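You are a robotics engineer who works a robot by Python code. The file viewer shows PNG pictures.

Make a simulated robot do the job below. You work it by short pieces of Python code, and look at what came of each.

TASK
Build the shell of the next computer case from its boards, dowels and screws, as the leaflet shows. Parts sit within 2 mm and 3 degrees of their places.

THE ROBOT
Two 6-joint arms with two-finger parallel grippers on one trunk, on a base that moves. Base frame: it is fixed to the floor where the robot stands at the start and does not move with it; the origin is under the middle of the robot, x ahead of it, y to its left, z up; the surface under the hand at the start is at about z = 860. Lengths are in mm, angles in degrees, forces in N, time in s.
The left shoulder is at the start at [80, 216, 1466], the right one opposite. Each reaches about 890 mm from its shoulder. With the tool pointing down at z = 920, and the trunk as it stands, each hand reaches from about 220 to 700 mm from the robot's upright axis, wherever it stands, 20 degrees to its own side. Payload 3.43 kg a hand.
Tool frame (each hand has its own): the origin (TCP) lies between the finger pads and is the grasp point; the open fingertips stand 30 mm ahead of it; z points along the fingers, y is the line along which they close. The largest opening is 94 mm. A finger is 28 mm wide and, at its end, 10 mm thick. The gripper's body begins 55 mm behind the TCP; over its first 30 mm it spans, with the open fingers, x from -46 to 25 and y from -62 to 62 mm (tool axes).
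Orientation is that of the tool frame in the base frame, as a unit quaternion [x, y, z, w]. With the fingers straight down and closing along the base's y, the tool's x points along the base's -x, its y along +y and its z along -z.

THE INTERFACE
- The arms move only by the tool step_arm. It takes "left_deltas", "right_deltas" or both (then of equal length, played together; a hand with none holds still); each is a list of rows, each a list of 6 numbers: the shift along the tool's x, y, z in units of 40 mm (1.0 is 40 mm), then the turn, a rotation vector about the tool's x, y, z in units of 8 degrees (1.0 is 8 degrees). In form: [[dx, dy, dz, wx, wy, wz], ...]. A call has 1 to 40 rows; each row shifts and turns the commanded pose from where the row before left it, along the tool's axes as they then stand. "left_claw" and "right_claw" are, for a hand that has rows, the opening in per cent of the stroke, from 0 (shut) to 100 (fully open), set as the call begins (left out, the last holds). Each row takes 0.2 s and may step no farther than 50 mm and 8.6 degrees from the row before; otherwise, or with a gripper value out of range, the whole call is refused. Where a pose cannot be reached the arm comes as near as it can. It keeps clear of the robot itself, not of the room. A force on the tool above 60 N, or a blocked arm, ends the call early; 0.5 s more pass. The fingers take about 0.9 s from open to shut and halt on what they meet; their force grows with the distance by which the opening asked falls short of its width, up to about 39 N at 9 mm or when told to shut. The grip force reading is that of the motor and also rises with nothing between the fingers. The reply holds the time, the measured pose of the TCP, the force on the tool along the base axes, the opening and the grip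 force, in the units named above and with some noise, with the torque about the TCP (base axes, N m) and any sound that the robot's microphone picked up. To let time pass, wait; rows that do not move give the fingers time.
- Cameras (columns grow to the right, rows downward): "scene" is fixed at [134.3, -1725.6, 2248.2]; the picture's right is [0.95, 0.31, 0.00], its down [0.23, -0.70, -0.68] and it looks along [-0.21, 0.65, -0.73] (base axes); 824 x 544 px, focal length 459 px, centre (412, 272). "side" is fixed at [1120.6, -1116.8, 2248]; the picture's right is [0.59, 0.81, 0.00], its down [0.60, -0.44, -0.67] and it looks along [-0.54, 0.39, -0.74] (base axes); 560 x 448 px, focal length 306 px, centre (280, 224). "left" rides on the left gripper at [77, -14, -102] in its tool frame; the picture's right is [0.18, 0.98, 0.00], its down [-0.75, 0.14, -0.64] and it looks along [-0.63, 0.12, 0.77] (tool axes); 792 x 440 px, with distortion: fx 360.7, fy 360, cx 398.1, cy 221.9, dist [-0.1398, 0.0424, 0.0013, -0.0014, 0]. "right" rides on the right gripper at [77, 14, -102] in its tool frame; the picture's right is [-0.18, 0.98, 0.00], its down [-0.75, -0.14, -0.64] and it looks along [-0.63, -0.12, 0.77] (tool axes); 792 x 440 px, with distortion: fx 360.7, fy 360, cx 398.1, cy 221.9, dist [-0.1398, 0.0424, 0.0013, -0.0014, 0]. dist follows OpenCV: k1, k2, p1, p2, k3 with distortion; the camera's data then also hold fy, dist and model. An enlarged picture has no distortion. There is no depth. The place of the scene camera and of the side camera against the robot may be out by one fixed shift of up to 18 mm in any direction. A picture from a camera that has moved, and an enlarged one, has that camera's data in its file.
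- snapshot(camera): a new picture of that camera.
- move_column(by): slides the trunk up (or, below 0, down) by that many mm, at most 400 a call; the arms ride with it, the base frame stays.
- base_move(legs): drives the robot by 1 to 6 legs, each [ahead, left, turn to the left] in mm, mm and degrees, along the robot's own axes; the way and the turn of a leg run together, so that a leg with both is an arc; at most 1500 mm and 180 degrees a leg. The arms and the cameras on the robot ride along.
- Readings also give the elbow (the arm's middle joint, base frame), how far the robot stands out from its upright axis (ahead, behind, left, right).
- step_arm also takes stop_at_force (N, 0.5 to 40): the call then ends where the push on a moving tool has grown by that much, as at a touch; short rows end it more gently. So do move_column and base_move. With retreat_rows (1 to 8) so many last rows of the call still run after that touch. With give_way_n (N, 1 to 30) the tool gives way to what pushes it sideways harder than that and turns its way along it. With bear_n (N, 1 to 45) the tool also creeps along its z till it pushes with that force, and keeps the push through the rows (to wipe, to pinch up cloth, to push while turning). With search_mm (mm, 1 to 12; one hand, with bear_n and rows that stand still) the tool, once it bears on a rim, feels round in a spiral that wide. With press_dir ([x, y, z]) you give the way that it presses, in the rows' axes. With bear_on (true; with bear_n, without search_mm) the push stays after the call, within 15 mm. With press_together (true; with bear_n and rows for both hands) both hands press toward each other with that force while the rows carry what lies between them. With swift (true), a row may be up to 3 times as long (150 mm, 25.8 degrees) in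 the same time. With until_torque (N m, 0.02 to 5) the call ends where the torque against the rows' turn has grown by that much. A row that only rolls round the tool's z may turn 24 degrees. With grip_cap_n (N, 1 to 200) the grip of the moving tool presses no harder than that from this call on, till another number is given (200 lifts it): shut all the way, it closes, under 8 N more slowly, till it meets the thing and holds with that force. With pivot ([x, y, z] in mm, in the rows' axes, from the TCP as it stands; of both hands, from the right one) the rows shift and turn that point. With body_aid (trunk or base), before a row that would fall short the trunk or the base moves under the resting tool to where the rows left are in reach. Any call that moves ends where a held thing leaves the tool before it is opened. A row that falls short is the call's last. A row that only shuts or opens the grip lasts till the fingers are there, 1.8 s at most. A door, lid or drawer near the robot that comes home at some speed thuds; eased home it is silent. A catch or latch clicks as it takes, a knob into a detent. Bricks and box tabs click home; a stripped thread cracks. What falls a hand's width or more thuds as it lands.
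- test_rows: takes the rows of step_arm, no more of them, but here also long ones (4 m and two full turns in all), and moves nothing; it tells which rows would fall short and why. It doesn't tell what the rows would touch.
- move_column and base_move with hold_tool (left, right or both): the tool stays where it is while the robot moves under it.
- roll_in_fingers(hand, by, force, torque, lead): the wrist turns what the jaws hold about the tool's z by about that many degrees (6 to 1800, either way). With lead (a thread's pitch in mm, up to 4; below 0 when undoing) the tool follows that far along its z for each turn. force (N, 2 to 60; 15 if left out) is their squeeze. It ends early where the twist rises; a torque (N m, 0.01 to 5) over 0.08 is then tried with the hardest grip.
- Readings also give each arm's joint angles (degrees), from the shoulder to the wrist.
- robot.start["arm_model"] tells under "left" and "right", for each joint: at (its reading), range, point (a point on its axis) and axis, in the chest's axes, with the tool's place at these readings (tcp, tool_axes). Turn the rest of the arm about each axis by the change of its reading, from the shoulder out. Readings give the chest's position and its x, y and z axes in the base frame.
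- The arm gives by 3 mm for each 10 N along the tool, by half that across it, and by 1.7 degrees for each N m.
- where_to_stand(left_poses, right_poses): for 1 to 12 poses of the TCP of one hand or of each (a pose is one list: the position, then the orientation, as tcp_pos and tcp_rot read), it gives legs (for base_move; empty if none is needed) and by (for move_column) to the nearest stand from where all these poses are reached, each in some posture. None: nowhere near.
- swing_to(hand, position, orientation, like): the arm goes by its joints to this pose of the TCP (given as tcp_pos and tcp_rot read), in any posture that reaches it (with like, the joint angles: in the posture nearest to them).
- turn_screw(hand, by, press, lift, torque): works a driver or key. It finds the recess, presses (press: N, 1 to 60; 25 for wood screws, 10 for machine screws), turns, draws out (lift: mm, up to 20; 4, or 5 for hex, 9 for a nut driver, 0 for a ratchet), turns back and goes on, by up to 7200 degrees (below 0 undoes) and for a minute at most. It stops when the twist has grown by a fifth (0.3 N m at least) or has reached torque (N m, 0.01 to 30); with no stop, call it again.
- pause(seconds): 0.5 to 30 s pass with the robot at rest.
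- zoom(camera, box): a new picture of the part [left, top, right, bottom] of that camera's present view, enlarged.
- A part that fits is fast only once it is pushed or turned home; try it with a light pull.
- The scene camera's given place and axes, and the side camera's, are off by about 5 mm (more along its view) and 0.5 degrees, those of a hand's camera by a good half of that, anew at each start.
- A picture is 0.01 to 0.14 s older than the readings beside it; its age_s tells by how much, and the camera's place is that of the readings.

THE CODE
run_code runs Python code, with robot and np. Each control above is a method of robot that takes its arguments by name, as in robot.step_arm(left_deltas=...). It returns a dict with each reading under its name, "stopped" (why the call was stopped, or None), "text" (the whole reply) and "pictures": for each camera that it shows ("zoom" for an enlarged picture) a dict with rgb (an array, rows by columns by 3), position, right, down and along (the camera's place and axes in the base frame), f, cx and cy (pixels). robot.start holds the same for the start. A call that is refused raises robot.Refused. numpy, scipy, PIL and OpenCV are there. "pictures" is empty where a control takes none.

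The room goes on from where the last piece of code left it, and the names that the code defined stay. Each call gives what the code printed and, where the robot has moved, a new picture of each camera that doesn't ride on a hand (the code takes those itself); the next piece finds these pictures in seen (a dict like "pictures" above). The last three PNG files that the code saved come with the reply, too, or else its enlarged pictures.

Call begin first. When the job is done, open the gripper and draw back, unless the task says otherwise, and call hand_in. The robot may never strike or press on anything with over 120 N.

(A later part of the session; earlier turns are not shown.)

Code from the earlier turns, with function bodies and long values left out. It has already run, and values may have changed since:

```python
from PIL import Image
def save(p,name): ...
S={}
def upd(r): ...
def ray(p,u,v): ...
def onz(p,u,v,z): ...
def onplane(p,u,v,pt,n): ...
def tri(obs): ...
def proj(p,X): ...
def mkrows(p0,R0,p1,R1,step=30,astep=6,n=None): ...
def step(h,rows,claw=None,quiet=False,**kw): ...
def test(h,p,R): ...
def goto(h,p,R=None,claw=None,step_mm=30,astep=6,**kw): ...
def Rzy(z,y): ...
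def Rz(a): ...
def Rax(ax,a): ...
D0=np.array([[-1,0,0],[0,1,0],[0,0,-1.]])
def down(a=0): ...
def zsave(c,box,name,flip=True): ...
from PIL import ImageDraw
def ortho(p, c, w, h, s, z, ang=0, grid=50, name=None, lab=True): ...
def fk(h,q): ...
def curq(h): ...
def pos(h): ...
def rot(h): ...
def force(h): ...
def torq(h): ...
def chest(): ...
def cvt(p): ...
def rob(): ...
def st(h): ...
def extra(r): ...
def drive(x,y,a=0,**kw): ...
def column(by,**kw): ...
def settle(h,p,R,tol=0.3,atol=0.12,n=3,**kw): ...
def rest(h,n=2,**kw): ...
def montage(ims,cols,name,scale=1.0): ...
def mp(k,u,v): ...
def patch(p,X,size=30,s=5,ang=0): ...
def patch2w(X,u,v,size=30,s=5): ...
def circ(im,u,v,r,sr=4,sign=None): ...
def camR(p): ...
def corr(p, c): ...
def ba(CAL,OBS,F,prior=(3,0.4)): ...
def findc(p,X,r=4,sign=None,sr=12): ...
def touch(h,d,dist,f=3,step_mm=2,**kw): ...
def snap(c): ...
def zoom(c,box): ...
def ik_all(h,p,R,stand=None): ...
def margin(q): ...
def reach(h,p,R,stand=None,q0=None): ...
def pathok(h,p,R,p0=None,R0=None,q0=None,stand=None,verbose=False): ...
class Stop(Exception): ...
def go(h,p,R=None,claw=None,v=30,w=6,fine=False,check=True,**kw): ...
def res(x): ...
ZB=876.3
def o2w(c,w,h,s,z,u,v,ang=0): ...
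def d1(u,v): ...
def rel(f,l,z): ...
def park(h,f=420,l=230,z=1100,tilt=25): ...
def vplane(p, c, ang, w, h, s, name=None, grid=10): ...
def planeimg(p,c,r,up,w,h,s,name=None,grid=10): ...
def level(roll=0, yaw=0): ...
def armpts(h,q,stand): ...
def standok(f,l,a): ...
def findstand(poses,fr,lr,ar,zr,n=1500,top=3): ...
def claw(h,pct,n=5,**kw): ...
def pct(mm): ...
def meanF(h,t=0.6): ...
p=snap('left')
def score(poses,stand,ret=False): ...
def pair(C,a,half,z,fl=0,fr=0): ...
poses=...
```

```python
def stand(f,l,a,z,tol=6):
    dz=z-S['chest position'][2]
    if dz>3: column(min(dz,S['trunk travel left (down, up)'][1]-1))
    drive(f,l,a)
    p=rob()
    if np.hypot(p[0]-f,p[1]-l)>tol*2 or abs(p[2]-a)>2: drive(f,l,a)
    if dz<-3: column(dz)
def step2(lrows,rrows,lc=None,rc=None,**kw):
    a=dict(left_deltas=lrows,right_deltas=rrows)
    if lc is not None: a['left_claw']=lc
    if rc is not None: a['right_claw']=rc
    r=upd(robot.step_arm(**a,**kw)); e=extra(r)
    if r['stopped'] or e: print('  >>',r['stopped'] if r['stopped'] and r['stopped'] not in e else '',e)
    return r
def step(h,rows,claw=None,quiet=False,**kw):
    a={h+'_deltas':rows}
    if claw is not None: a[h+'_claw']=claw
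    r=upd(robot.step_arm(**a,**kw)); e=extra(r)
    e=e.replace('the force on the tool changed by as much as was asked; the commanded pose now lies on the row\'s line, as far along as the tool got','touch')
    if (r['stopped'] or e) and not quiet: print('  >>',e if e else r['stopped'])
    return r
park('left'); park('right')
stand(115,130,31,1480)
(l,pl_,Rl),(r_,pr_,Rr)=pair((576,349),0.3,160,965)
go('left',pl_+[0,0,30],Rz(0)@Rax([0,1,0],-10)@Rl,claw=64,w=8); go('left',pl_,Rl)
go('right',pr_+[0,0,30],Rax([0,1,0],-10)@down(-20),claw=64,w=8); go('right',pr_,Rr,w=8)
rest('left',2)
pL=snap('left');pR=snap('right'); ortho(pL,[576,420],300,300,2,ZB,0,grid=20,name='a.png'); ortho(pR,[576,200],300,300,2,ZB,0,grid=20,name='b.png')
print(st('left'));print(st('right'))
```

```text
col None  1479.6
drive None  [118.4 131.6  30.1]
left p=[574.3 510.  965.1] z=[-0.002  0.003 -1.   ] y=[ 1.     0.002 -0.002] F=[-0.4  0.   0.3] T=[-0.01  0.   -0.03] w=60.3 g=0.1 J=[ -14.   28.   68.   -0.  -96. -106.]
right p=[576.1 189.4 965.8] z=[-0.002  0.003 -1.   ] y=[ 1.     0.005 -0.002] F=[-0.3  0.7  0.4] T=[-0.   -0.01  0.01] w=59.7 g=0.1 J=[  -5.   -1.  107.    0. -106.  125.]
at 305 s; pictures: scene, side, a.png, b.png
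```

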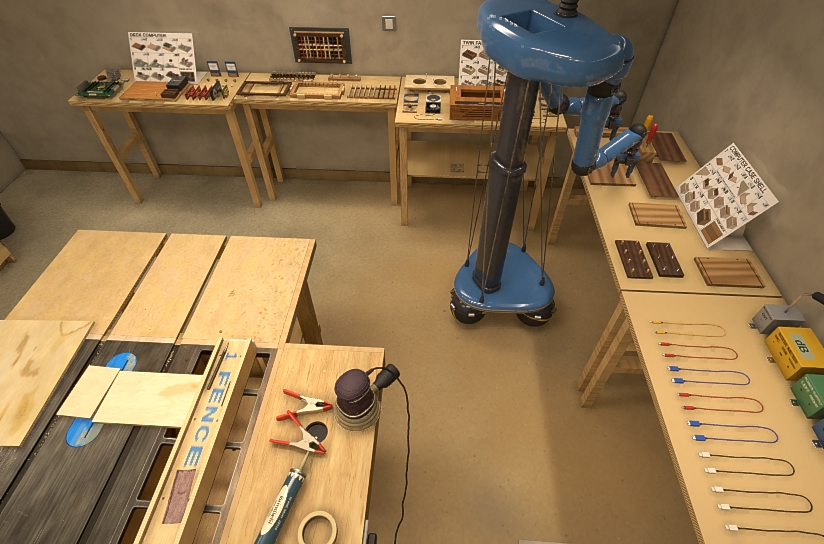

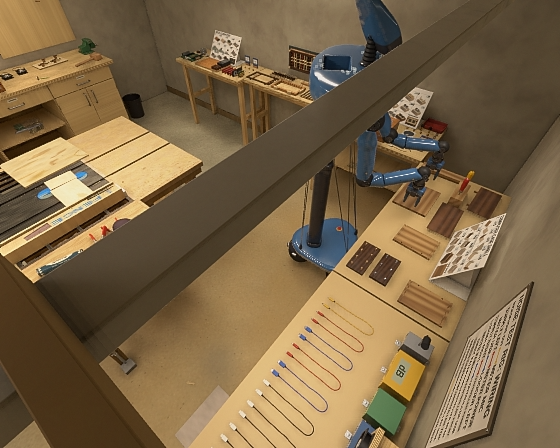

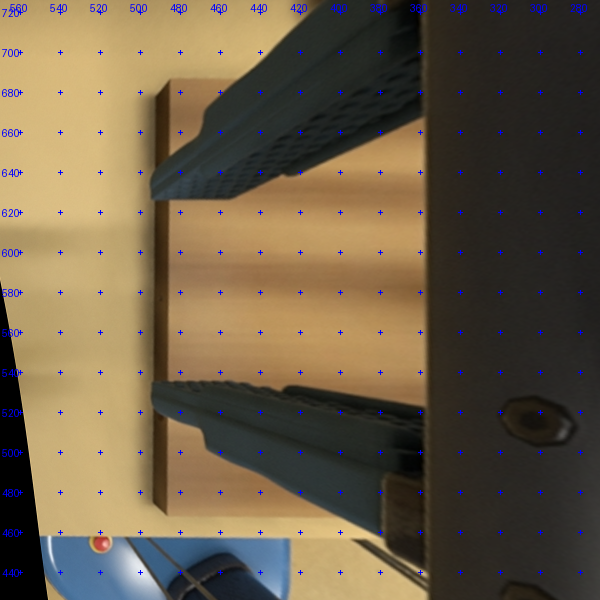

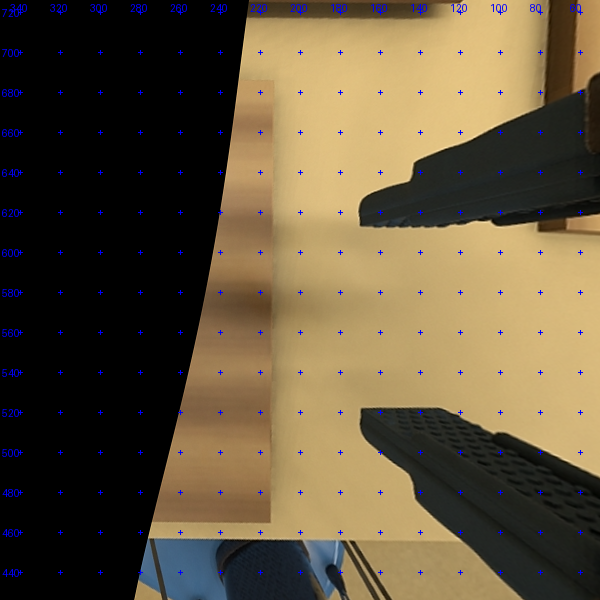

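```python
for h,p,R in pair((576,349.5),0.3,156,910): go(h,p,R,fine=True)
for h,p,R in pair((576,349.5),0.3,154,893.5): go(h,p,R,v=8,stop_at_force=5)
print(st('left'));print(st('right'))
def carry(dC,da,C,n=None,f=12,axis=(0,0,1),**kw):
    # both hands carry what lies between them: its middle C shifts by dC and turns by da about axis
    dC=np.array(dC,float); C=np.array(C,float)
    if n is None: n=max(1,int(np.ceil(max(np.linalg.norm(dC)/12,abs(da)/3))))
    rows={h:mkrows(C,rot(h),C+dC,Rax(axis,da)@rot(h),n=n) for h in('left','right')}
    piv=rot('right').T@(C-pos('right'))
    return step2(rows['left'],rows['right'],press_together=True,bear_n=f,pivot=[float(x) for x in piv],**kw)
def mid(): return (pos('left')+pos('right'))/2
r=carry([0,0,0],0,mid(),n=5); print(st('left'));print(st('right'),S['t'])
r=carry([-10,5,0],5,mid()); print(st('left'));print(st('right'),S['t'])
```

```text
left p=[575.5 503.3 895.2] z=[-0.007 -0.    -1.   ] y=[ 1.     0.005 -0.007] F=[-0.   0.6 -0.1] T=[-0.02  0.01 -0.03] w=60.3 g=0.0 J=[ -14.   30.   52.   -0.  -82. -106.]
right p=[576.7 196.6 894.4] z=[ 0.003 -0.    -1.   ] y=[1.    0.003 0.003] F=[ 0.8 -0.9  0.3] T=[0.01 0.02 0.02] w=59.7 g=0.0 J=[ -6.  -1.  94.  -0. -93. 126.]
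left p=[574.7 499.8 894.7] z=[-0.004  0.012 -1.   ] y=[ 1.     0.001 -0.004] F=[-0.6 11.5 -0.5] T=[ 0.22 -0.02 -0.16] w=60.8 g=0.2 J=[ -15.   29.   53.   -1.  -82. -105.]
right p=[575.2 202.4 893.4] z=[-0.003 -0.012 -1.   ] y=[ 1.     0.002 -0.003] F=[ -1.2 -12.    2.3] T=[-0.22  0.03 -0.21] w=60.1 g=0.0 J=[ -7.   0.  93.  -0. -94. 127.] 317.0
left p=[552.1 503.9 892.7] z=[-0.002  0.014 -1.   ] y=[ 0.996  0.089 -0.   ] F=[-1.9 13.5 -0.4] T=[ 0.31 -0.08 -0.27] w=60.4 g=0.1 J=[ -14.   24.   60.   -1.  -85. -101.]
right p=[578.1 208.  894.3] z=[-0.003 -0.013 -1.   ] y=[ 0.996  0.086 -0.004] F=[  2.3 -13.3   3. ] T=[-0.23  0.05 -0.17] w=60.0 g=0.3 J=[ -8.   1.  92.  -0. -94. 123.] 317.9
at 318 s; pictures: scene, side
```

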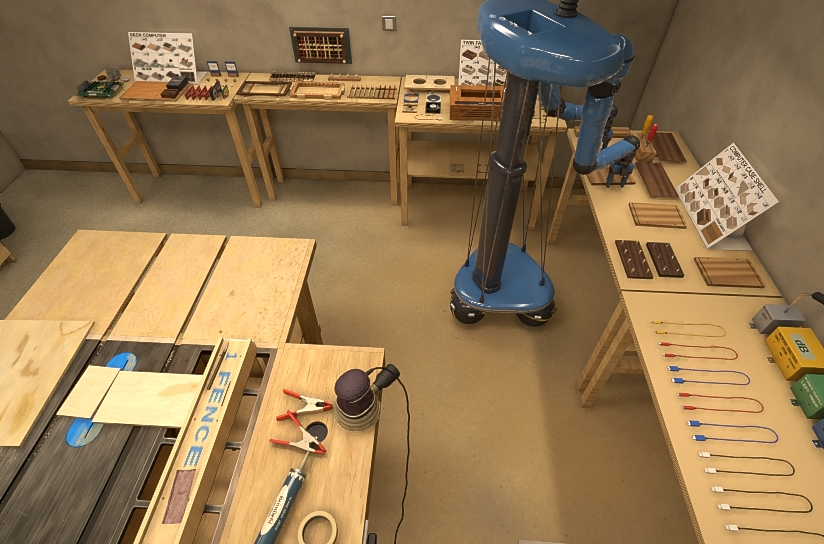

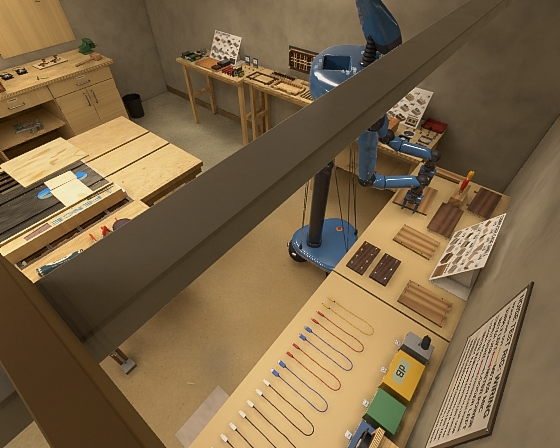

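```python
def yawof(h): 
    x=-rot(h)[:,0]; return np.degrees(np.arctan2(x[1],x[0]))
m=mid(); carry([537-m[0],375-m[1],0],10,m,n=6); print(mid(),yawof('left'),force('left'),force('right'))
for k in range(3):
    m=mid(); carry([537-m[0],378-m[1],0],min(25,0-yawof('left')),m); print(mid(),yawof('left'),force('left'),force('right'))
m=mid(); carry([554-m[0],380-m[1],0],0.3-yawof('left'),m,n=4); print(st('left'));print(st('right'))
save(snap('left'),'a.png');save(snap('right'),'b.png')
```

```text
[537.902 375.022 893.45 ] -75.15059305468387 [-3.079 10.287 -0.2  ] [  3.64 -10.13  -0.6 ]
[539.056 378.645 893.35 ] -49.84839165504098 [-6.958  9.385  1.7  ] [ 9.142 -9.364 -3.4  ]
[537.113 380.062 895.   ] -24.696676617423012 [-10.5     6.315   2.5  ] [12.571 -5.952 -1.9  ]
[537.473 380.43  894.1  ] 0.21295935546103306 [-12.645   0.786   1.5  ] [12.146 -0.338 -2.7  ]
left p=[405.  378.  891.5] z=[-0.023 -0.023 -0.999] y=[-0.004  1.    -0.023] F=[-12.5   0.7  -1. ] T=[-0.18  0.21  0.03] w=60.8 g=0.1 J=[-26.  -3.  97.   1. -95.  -4.]
right p=[702.2 380.2 895.4] z=[ 0.017  0.02  -1.   ] y=[-0.006  1.     0.02 ] F=[12.  -0.9 -3.3] T=[-0.06 -0.26  0.07] w=60.1 g=0.2 J=[-14.  43.  28.   0. -70.  43.]
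at 328 s; pictures: scene, side, a.png, b.png
```

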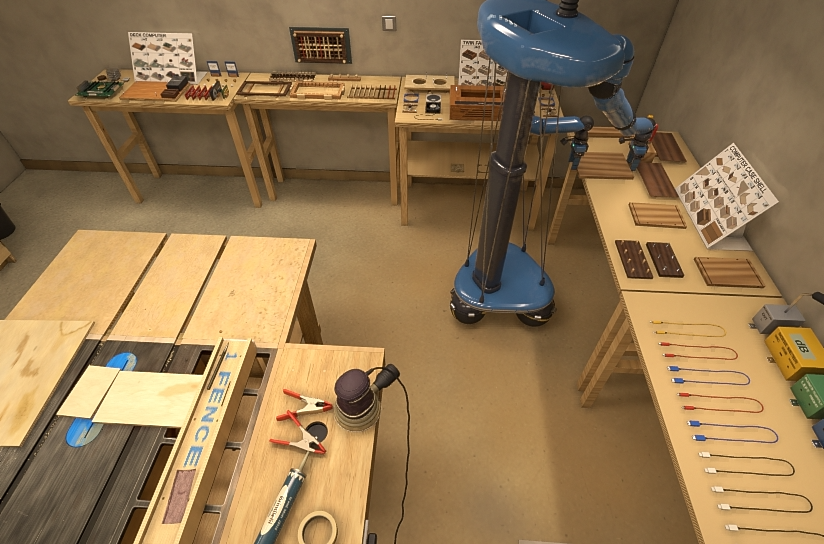

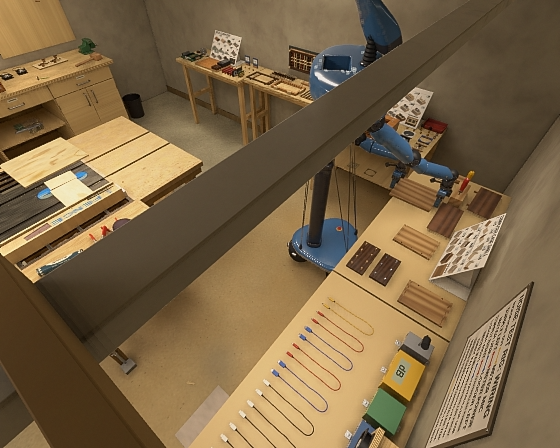

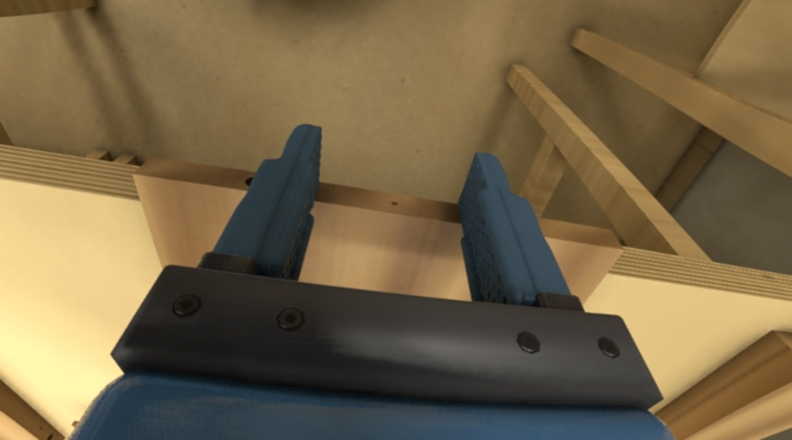

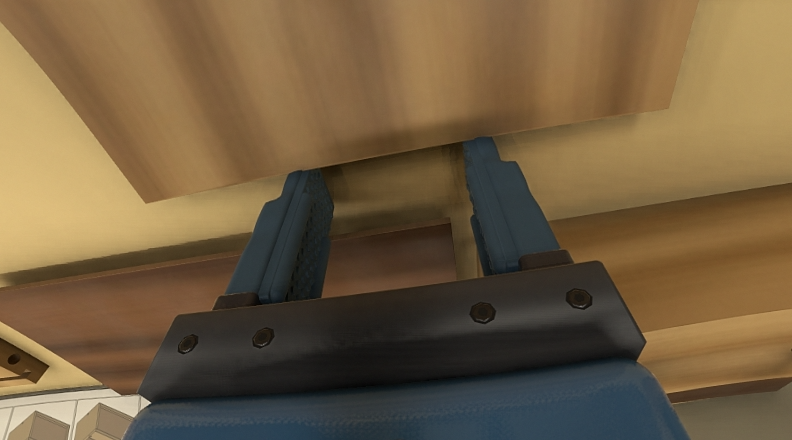

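```python
def shift2(dl,dr,n=3):
    return step2(mkrows(pos('left'),rot('left'),pos('left')+dl,rot('left'),n=n),mkrows(pos('right'),rot('right'),pos('right')+dr,rot('right'),n=n))
shift2([-5,0,0],[4,0,0]); print(force('left'),force('right'))
go('right',pos('right')+[0,0,50],down(0),v=15); go('left',pos('left')+[-3,0,60],down(0),v=15)
go('right',[560,380,1000],down(0),claw=100); go('right',[450,380,1000],Rax([0,1,0],-5)@down(10),check=False) if False else None
go('left',[410,380,980],Rax([0,1,0],-8)@down(-8),claw=100); rest('left',2)
p=snap('left'); ortho(p,[500,380],300,220,3,ZB,0,grid=10,name='a.png')
```

```text
[-3.151 -0.895 -1.   ] [3.826 0.71  0.1  ]
at 334 s; pictures: scene, side, a.png
```

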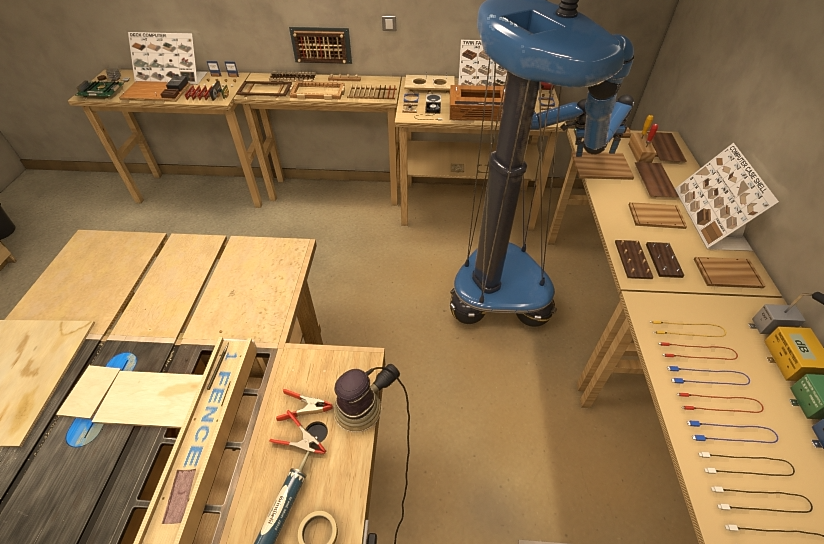

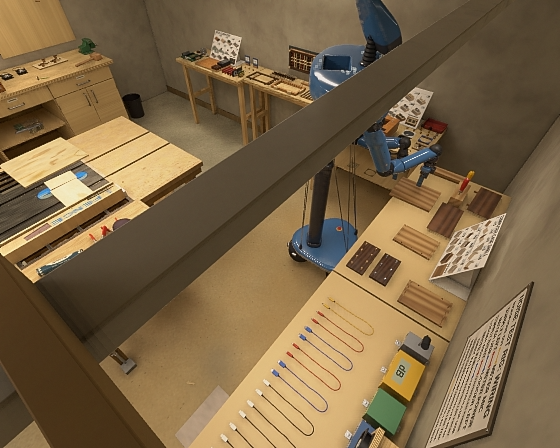

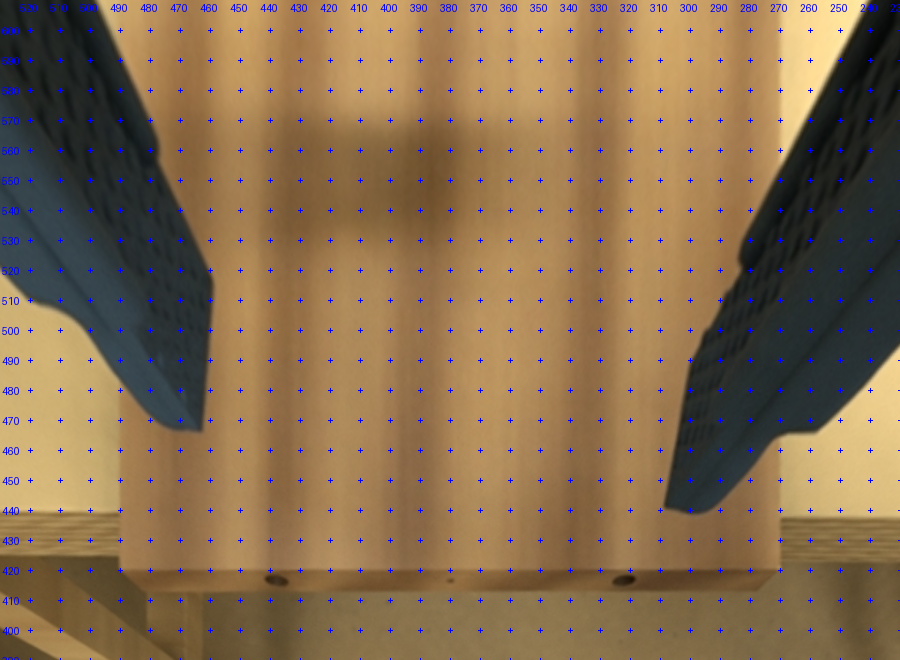

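```python
park('right',z=1080); park('left',z=1080)
stand(30,-480,0,1470)
DOW=[np.array([503.0,-217,890.3]),np.array([502.6,-272,890.3]),np.array([502.2,-327,890.3]),np.array([501.8,-382,890.3]),np.array([564.8,-217.4,890.3]),np.array([564.6,-272.6,890.3]),np.array([564.4,-327.6,890.3]),np.array([564,-382.8,890.3])]
d=DOW[0]
go('left',d+[-5,0,60],down(0),claw=pct(36),w=8,fine=True); rest('left',2)
def zat(c,X,half=60):
    p=snap(c); u,v=proj(p,X)[0]; hw=half*792/440
    u=np.clip(u,hw,792-hw); v=np.clip(v,half,440-half)
    return zoom(c,[u-hw,v-half,u+hw,v+half])
z=zat('left',d); save(z,'a.png'); ortho(z,d,40,40,12,d[2],0,grid=5,name='b.png')
```

```text
drive None  [  41.4 -495.9    1.4]
drive None  [  30.3 -478.9    0. ]
col None  1472.0
at 353 s; pictures: scene, side, a.png, b.png
```

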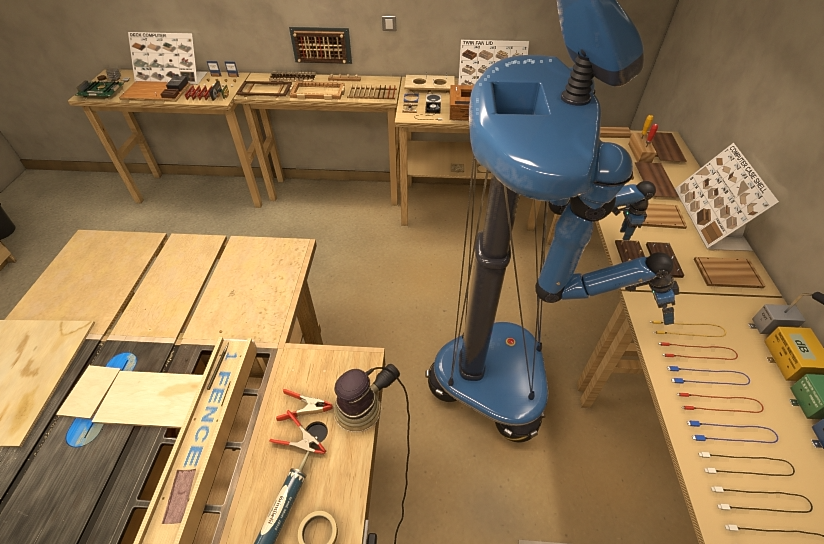

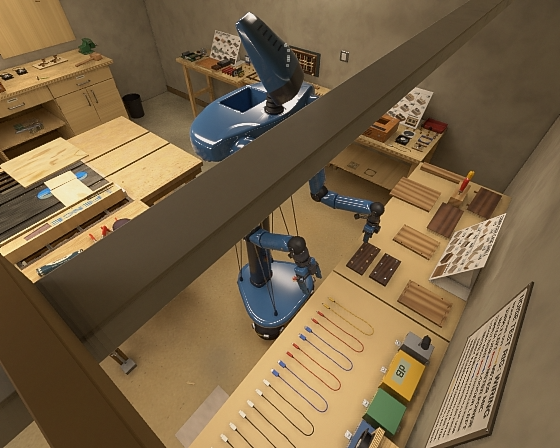

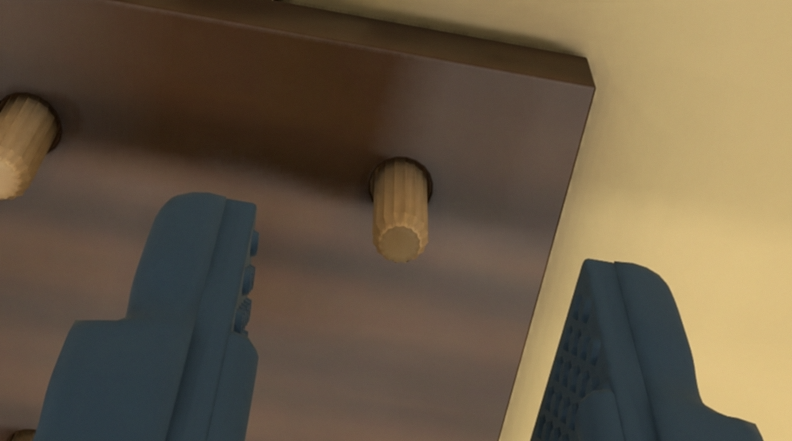

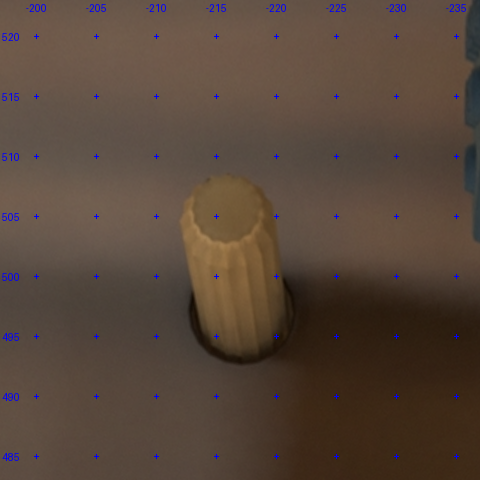

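```python
d=np.array([505.4,-216,890.3])
go('left',d+[5,0,21],down(0),v=10,fine=True); print(st('left'))
z=zat('left',d,50); save(z,'a.png')
claw('left',0,6); print(st('left'))
go('left',pos('left')+[0,0,20],v=4,stop_at_force=8); go('left',pos('left')+[0,0,40],v=15); print(st('left'))
def T2W(h,x): return pos(h)+rot(h)@np.array(x,float)
def W2T(h,X): return rot(h).T@(np.array(X,float)-pos(h))
z=zat('left',T2W('left',[5,0,35]),50); save(z,'b.png')
```

```text
left p=[ 510.3 -213.6  912.2] z=[ 0.001 -0.006 -1.   ] y=[-0.     1.    -0.006] F=[ 0.6 -0.3 -1.4] T=[-0.   -0.01  0.01] w=35.4 g=0.1 J=[  7.   8.  89.   0. -96.  -7.]
left p=[ 511.4 -216.   911.6] z=[ 0.003 -0.01  -1.   ] y=[-0.002  1.    -0.01 ] F=[-0.4 -1.5  0. ] T=[-0.08  0.02 -0.04] w=6.3 g=39.4 J=[  7.   8.  89.   0. -96.  -7.]
left p=[ 510.1 -214.7  972.8] z=[ 0.003 -0.006 -1.   ] y=[-0.     1.    -0.006] F=[ 0.4 -0.4 -0.4] T=[ 0.01 -0.   -0.03] w=6.3 g=39.0 J=[   7.    8.   99.    0. -107.   -7.]
at 361 s; pictures: scene, side, a.png, b.png
```

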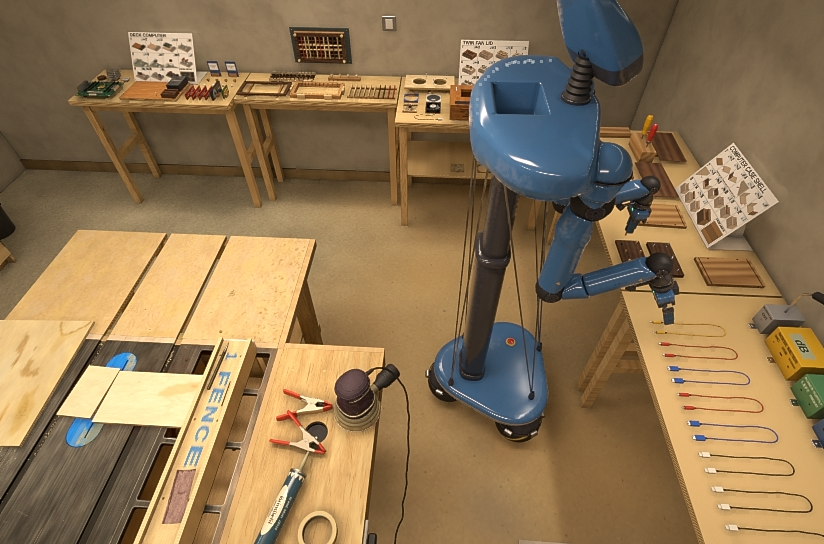

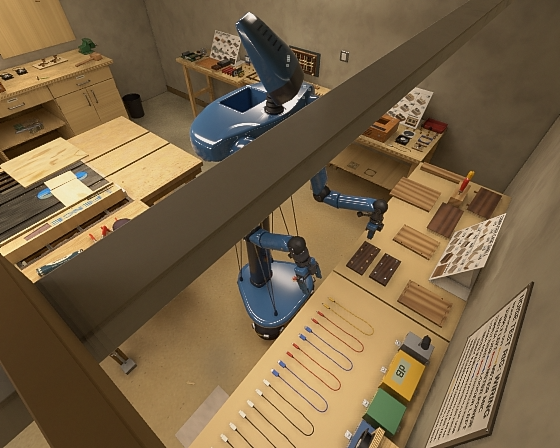

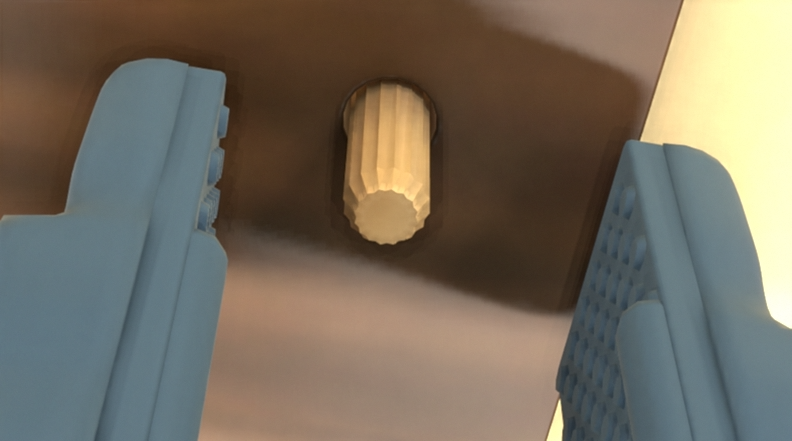

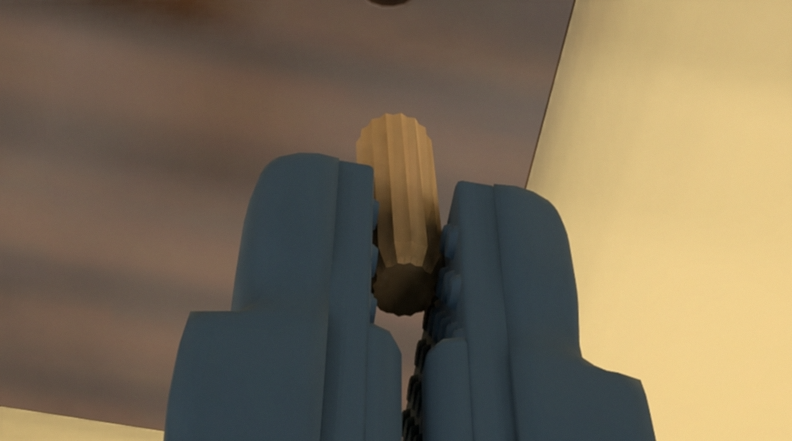

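```python
def toolpt(h,p,u,v,zt):
    return W2T(h,onplane(p,u,v,T2W(h,[0,0,zt]),rot(h)[:,2]))
def drawcyl(p,A,B,r,I=None,col=(0,255,0),r2=None):
    I=I or Image.fromarray(np.asarray(p['rgb']).astype(np.uint8)); dr=ImageDraw.Draw(I)
    A=np.array(A,float);B=np.array(B,float);a=(B-A)/np.linalg.norm(B-A); e1=np.cross(a,[0.3,0.5,0.8]);e1/=np.linalg.norm(e1);e2=np.cross(a,e1)
    th=np.linspace(0,2*np.pi,25)
    for C,rr in((A,r),(B,r if r2 is None else r2)):
        dr.line([tuple(x) for x in proj(p,C+rr*(np.cos(th)[:,None]*e1+np.sin(th)[:,None]*e2))],fill=col)
    dr.line([tuple(x) for x in proj(p,[A,B])],fill=col); return I
a=toolpt('left',z,404,289,21.3); print(a)
drawcyl(z,T2W('left',a),T2W('left',a+[0,0,28.8]),2.8,r2=4).save('a.png')
L0=380
poses=[('left',[330,L0+60,868],level(0)),('left',[330,L0-60,868],level(0)),('left',[385,L0+60,868],level(0)),('left',[385,L0-60,868],level(0)),('right',[530,L0,906],down(20)),('right',[530,L0,950],down(20))]
sB=findstand(poses,(-200,150),(-200,300),(0,80),(1250,1500),n=500,top=3)
```

```text
[ 5.912  0.836 21.3  ]
12.9 [ -63. -110.   56. 1250.] [[-7, 22, 64, 94, -49, -96], [-18, 7, 84, 88, -37, -87], [-12, 30, 50, 100, -45, -104], [-23, 15, 74, 92, -33, -92], [0, 64, 31, 0, -95, 36], [0, 64, 38, 0, -102, 36]]
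14.2 [  11. -147.   56. 1280.] [[2, 21, 59, 96, -59, -101], [-8, 4, 83, 93, -48, -94], [-4, 28, 48, 100, -54, -107], [-14, 10, 75, 95, -43, -97], [-7, 60, 33, 0, -93, 43], [-7, 60, 41, 0, -101, 43]]
15.1 [  71. -161.   57. 1319.] [[9, 21, 52, 97, -66, -108], [0, 1, 79, 96, -58, -101], [3, 27, 42, 102, -62, -114], [-6, 7, 72, 99, -51, -104], [-12, 56, 34, 0, -90, 48], [-12, 55, 43, 0, -99, 48]]
at 361 s; pictures: a.png
```

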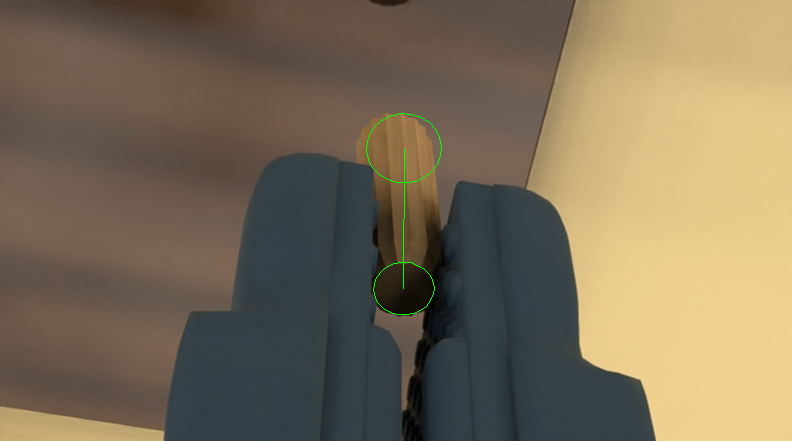

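```python
def park(h,f=420,l=230,z=None,tilt=30,dz=-370):
    sg=1 if h=='left' else -1
    if z is None: z=S['chest position'][2]+dz
    go(h,rel(f,sg*l,z),Rz(rob()[2])@Rax([0,1,0],-tilt)@D0,w=8)
TIP=toolpt('left',z,394,147,50.1); print(TIP)
park('left'); park('right')
SB=(65,-160,57,1319)
stand(*SB)
go('right',[530,380,960],down(20),claw=pct(70),w=8)
go('right',[530,380,916],down(20),v=15)
def hold(h,n=35):
    r=step(h,[[0]*6]*6,bear_n=n,bear_on=True); print(st(h))
touch('right',[0,0,-1],14,4,1); print(st('right')); hold('right')
print(pathok('left',np.array([300,380,880.]),level(0)))
```

```text
[ 5.908 -0.251 50.1  ]
drive None  [  56.9 -155.1   58.7]
col None  1319.9
right p=[531.3 379.5 905.2] z=[-0.     0.008 -1.   ] y=[-0.344  0.939  0.008] F=[-0.4  2.4  2.4] T=[-0.03 -0.    0.05] w=70.0 g=0.1 J=[ -8.  52.  41.   0. -93.  47.]
right p=[531.1 379.7 904.8] z=[ 0.004  0.002 -1.   ] y=[-0.346  0.938  0.001] F=[-1.1 -3.1 34.1] T=[-0.61  0.13  0.04] w=69.7 g=0.1 J=[ -8.  54.  37.   0. -91.  47.]
(True, 8.603490150257471, array([   4.385,    9.62 ,   70.382,   94.879,  -63.401, -100.897]))
at 380 s; pictures: scene, side
```

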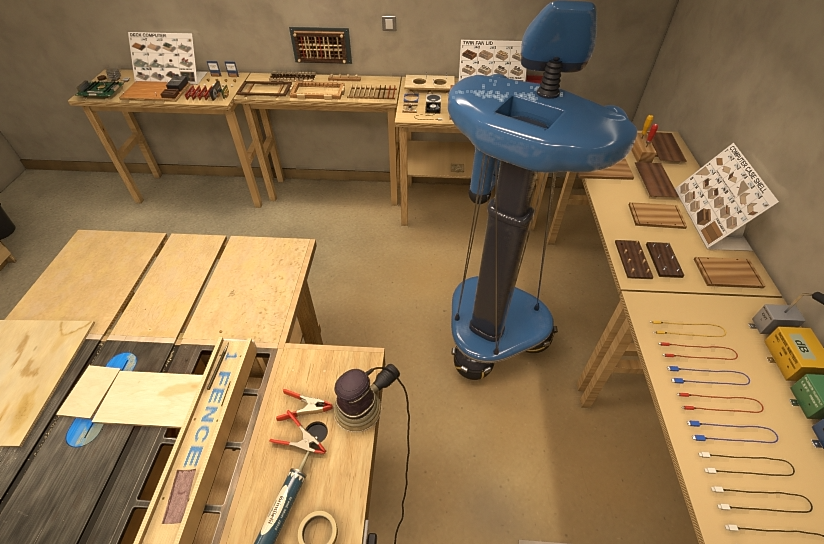

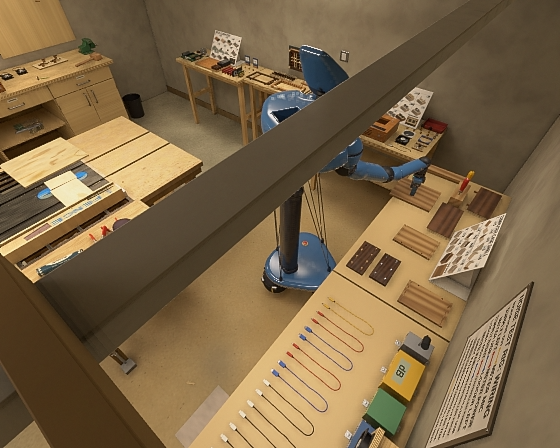

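```python
go('left',[300,380,880],level(0),w=6)
go('left',[330,380,885],level(0),fine=True); rest('left',2)
p=snap('left'); save(p,'a.png'); vplane(p,[420,380,868.3],0,240,60,4,'b.png',10); print(st('left'));print(st('right'))
```

```text
left p=[330.2 381.1 884.2] z=[ 1.     0.002 -0.001] y=[-0.002  1.     0.002] F=[ 0.2  0.4 -0.1] T=[ 0.01  0.04 -0.01] w=6.3 g=39.3 J=[   1.   12.   69.   95.  -60. -101.]
right p=[531.1 379.8 904.8] z=[ 0.004  0.002 -1.   ] y=[-0.346  0.938  0.001] F=[-0.3 -3.  33.2] T=[-0.69  0.09  0.04] w=69.7 g=0.0 J=[ -8.  54.  37.   0. -91.  47.]
at 389 s; pictures: scene, side, a.png, b.png
```

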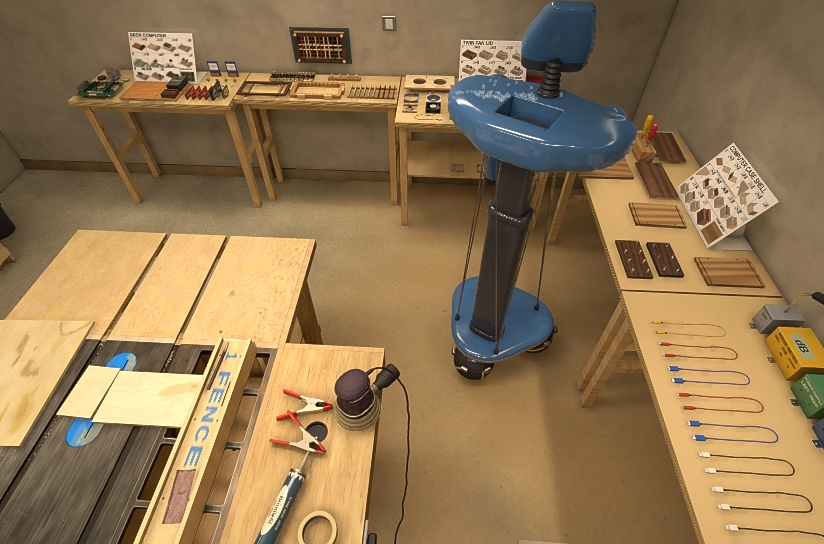

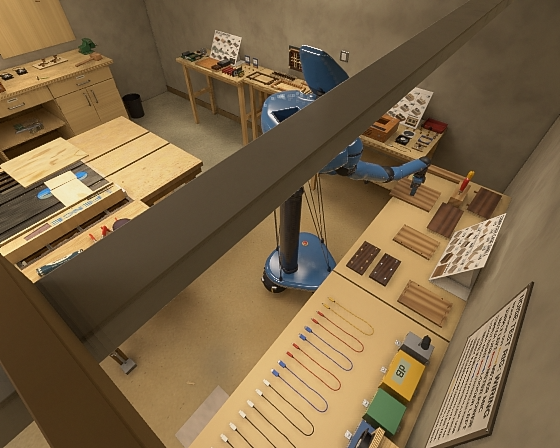

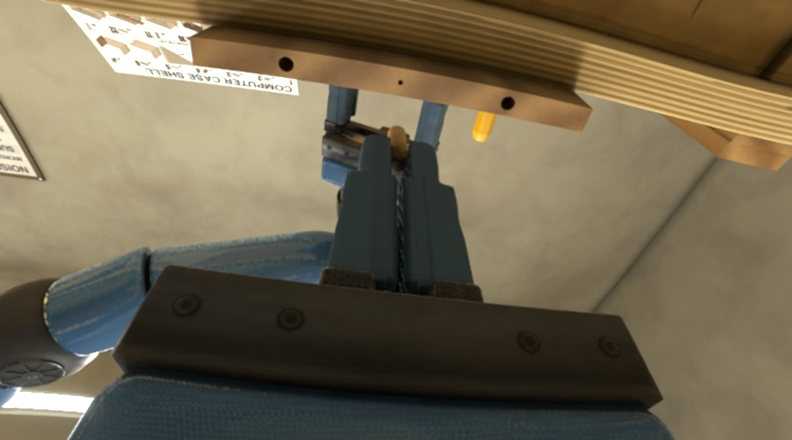

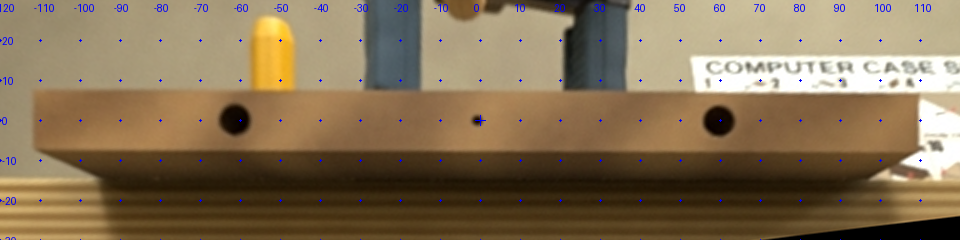

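```python
def findhole(p,X,n,r=4,sr=4,size=24,s=8,sign=-1,name=None):
    n=np.array(n,float);n/=np.linalg.norm(n)
    if abs(n[2])>0.7: rr=np.array([0,-1,0.]); rr-=n*(rr@n); rr/=np.linalg.norm(rr); up=np.cross(n,rr)*np.sign(n[2])
    else: rr=np.cross([0,0,1.],n); rr/=np.linalg.norm(rr); up=np.cross(n,rr)
    I=planeimg(p,X,rr,up,size,size,s,grid=0); W=size*s/2
    x,q=circ(np.asarray(I),W,W,r*s,sr*s,sign)
    dr=ImageDraw.Draw(I); dr.ellipse([x[0]-x[2],x[1]-x[2],x[0]+x[2],x[1]+x[2]],outline=(0,255,0))
    if name: I.save(name)
    return np.array(X,float)+(x[0]-W)/s*rr-(x[1]-W)/s*up,x[2]/s,I
def tipto(h,tip,X,R,**kw): return go(h,np.array(X,float)-R@np.array(tip,float),R,**kw)
TIP=np.array([5.9,-0.25,51.3]); H=np.array([419,320.5,868.0])
tipto('left',TIP,H+[-14,0,8],level(0),fine=True); rest('left',2)
z=zat('left',H,45); save(z,'a.png'); X,r,_=findhole(z,H,[-1,0,0],name='b.png'); print(X,r,T2W('left',TIP))
```

```text
[419.    320.181 868.508] 4.00763758757867 [405.344 320.213 875.681]
at 393 s; pictures: scene, side, a.png, b.png
```

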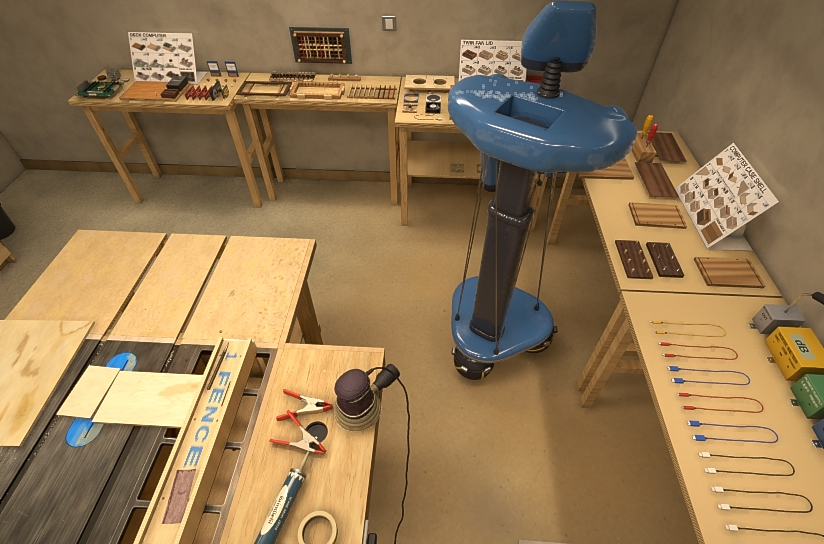

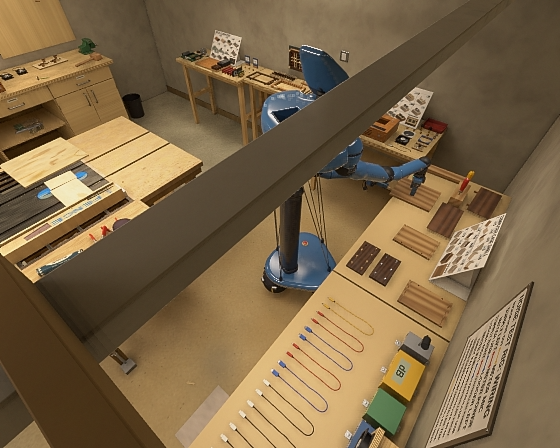

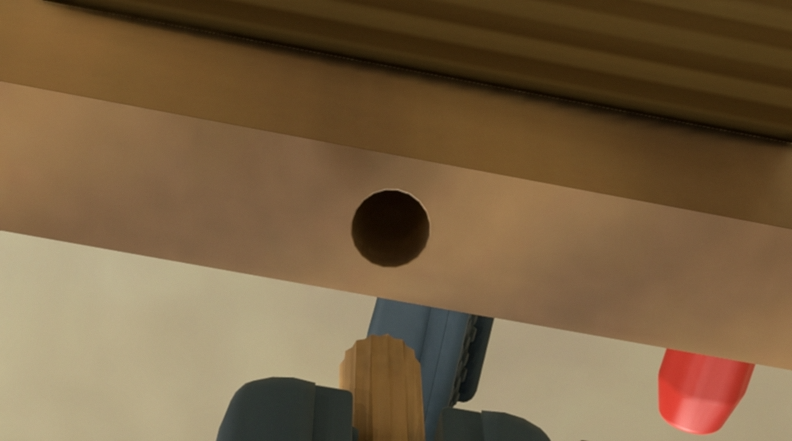

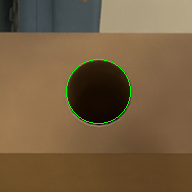

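```python
H=np.array([419,320.2,868.3])
tipto('left',TIP,H+[-3,0,0],level(0),fine=0.6); rest('left',2); print(T2W('left',TIP))
z=zat('left',H,45); save(z,'a.png')
r=step('left',[[0]*6]*5,bear_n=20,search_mm=3); print(T2W('left',TIP),st('left')); print(st('right'))
z=zat('left',H,45); save(z,'b.png')
```

```text
[417.387 321.482 868.882]
  >> the left tool went since the first touch: [6.1, 1.2, -0.2] | stopped in row 5 (left hand): it sank and bears again, or is held from two sides; the commanded pose is now the measured one
[430.855 319.744 867.472] left p=[379.6 320.2 873.4] z=[ 1.    -0.004 -0.001] y=[ 0.004  1.    -0.004] F=[-3.   2.2  0.3] T=[-0.03  0.06  0.06] w=6.3 g=39.3 J=[ -10.    9.   70.   99.  -50. -103.]
right p=[531.2 379.9 904.8] z=[ 0.004  0.002 -1.   ] y=[-0.346  0.938  0.001] F=[-0.9 -2.2 34. ] T=[-0.64  0.18  0.04] w=69.7 g=0.0 J=[ -8.  54.  37.   0. -91.  47.]
at 400 s; pictures: scene, side, a.png, b.png
```

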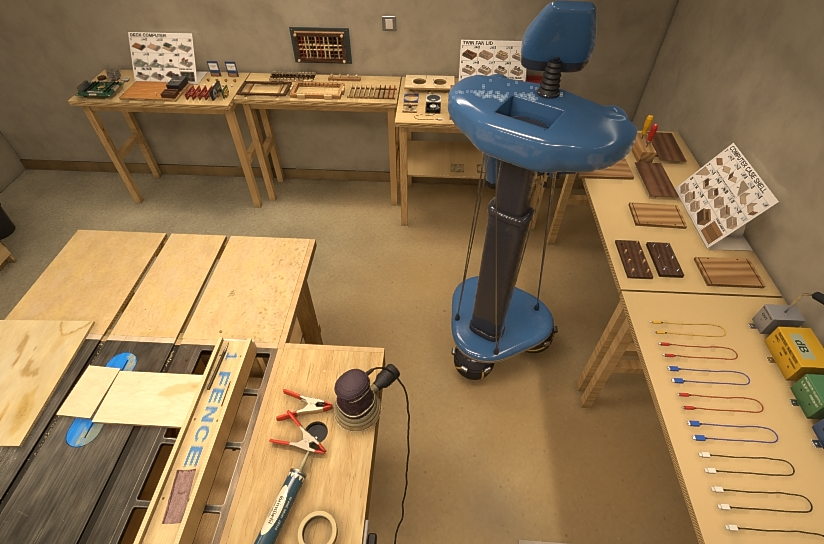

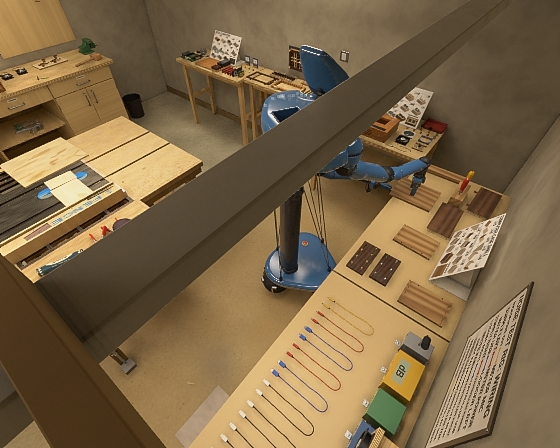

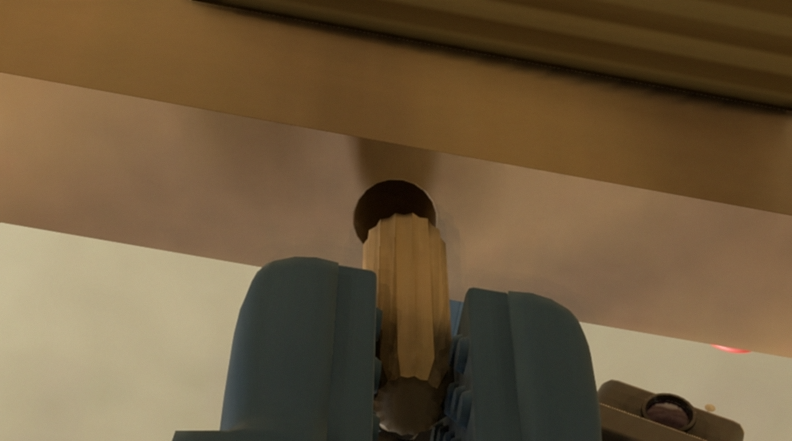

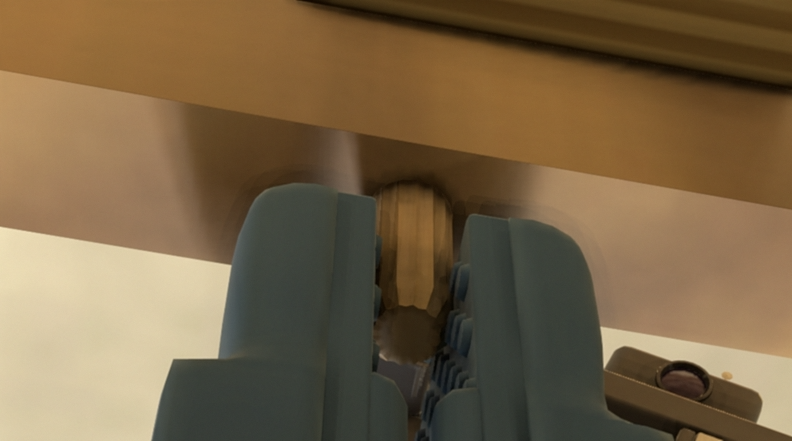

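```python
def pushlog(h,d,steps,fmax,ds=1.5,other=None,tip=None):
    d=np.array(d,float)/np.linalg.norm(d); p0=pos(h)
    for i in range(steps):
        r=step(h,[list(rot(h).T@d*ds/40)+[0,0,0]]+[[0]*6]*2)
        f=-force(h)@d
        print(f'  {(pos(h)-p0)@d:5.1f} mm F={f:5.1f}',force(h).round(1),(pos(other).round(1),force(other).round(1)) if other else '',T2W(h,tip).round(1) if tip is not None else '')
        if r['stopped'] or f>fmax: break
pushlog('left',[1,0,0],14,33,1.5,'right',TIP)
z=zat('left',H,45); save(z,'a.png')
```

```text
-0.1 mm F=  6.7 [-6.7 -1.   3.8] (array([531.2, 379.9, 904.8]), array([ 0.9, -1. , 33.9])) [430.8 319.6 867.6]
   -0.1 mm F= 10.0 [-10.   -0.2   3.6] (array([531.2, 379.9, 904.8]), array([ 1.4, -1.8, 33.9])) [430.8 319.6 867.5]
   -0.1 mm F= 11.1 [-11.1  -1.4   1.3] (array([531.2, 379.9, 904.8]), array([ 2.4, -2.7, 33.7])) [430.8 319.6 867.6]
   -0.1 mm F= 15.6 [-15.6  -1.3   2.3] (array([531.2, 379.9, 904.9]), array([ 3.1, -1.3, 33.9])) [430.8 319.6 867.4]
    0.2 mm F= 17.5 [-17.5  -1.3   3.7] (array([531.2, 379.9, 904.9]), array([ 3.9,  0.2, 33.9])) [431.1 319.5 867.7]
   -0.1 mm F= 20.0 [-20.   -1.8   3.9] (array([531.2, 379.9, 904.9]), array([ 4.6, -0.3, 33.3])) [430.7 319.3 867.4]
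    1.2 mm F= 21.7 [-21.7  -2.1   3. ] (array([531.2, 379.9, 904.9]), array([ 4.3, -0.1, 33.8])) [432.1 320.3 867.4]
    4.5 mm F= 20.5 [-20.5   1.1   1.9] (array([531.3, 379.8, 904.9]), array([ 4.8, -1.1, 34.4])) [435.3 321.2 867.8]
    5.6 mm F= 21.2 [-21.2  -2.    1.6] (array([531.5, 379.9, 904.9]), array([ 3.9, -0.6, 33.9])) [436.4 319.4 867.5]
    5.2 mm F= 21.7 [-21.7  -1.6   2.2] (array([531.6, 379.9, 904.9]), array([ 5.2, -0.5, 33.4])) [436.  320.  867.2]
    7.3 mm F= 22.2 [-22.2   0.3   1.8] (array([531.8, 379.9, 904.9]), array([ 5.4, -1.3, 34.4])) [438.1 319.7 866.3]
    9.6 mm F= 20.8 [-20.8  -0.4   2.4] (array([531.8, 379.9, 904.9]), array([ 5.6, -1.2, 34.8])) [440.5 319.4 866.9]
   10.8 mm F= 22.4 [-22.4  -1.    2.6] (array([531.9, 379.9, 904.9]), array([ 5.1, -1.3, 32.5])) [441.6 320.3 865.5]
   11.3 mm F= 22.3 [-22.3  -1.8   2.2] (array([531.7, 380.5, 905.3]), array([ 6.6, -0.1, 34.8])) [442.2 320.4 865.6]
at 410 s; pictures: scene, side, a.png
```

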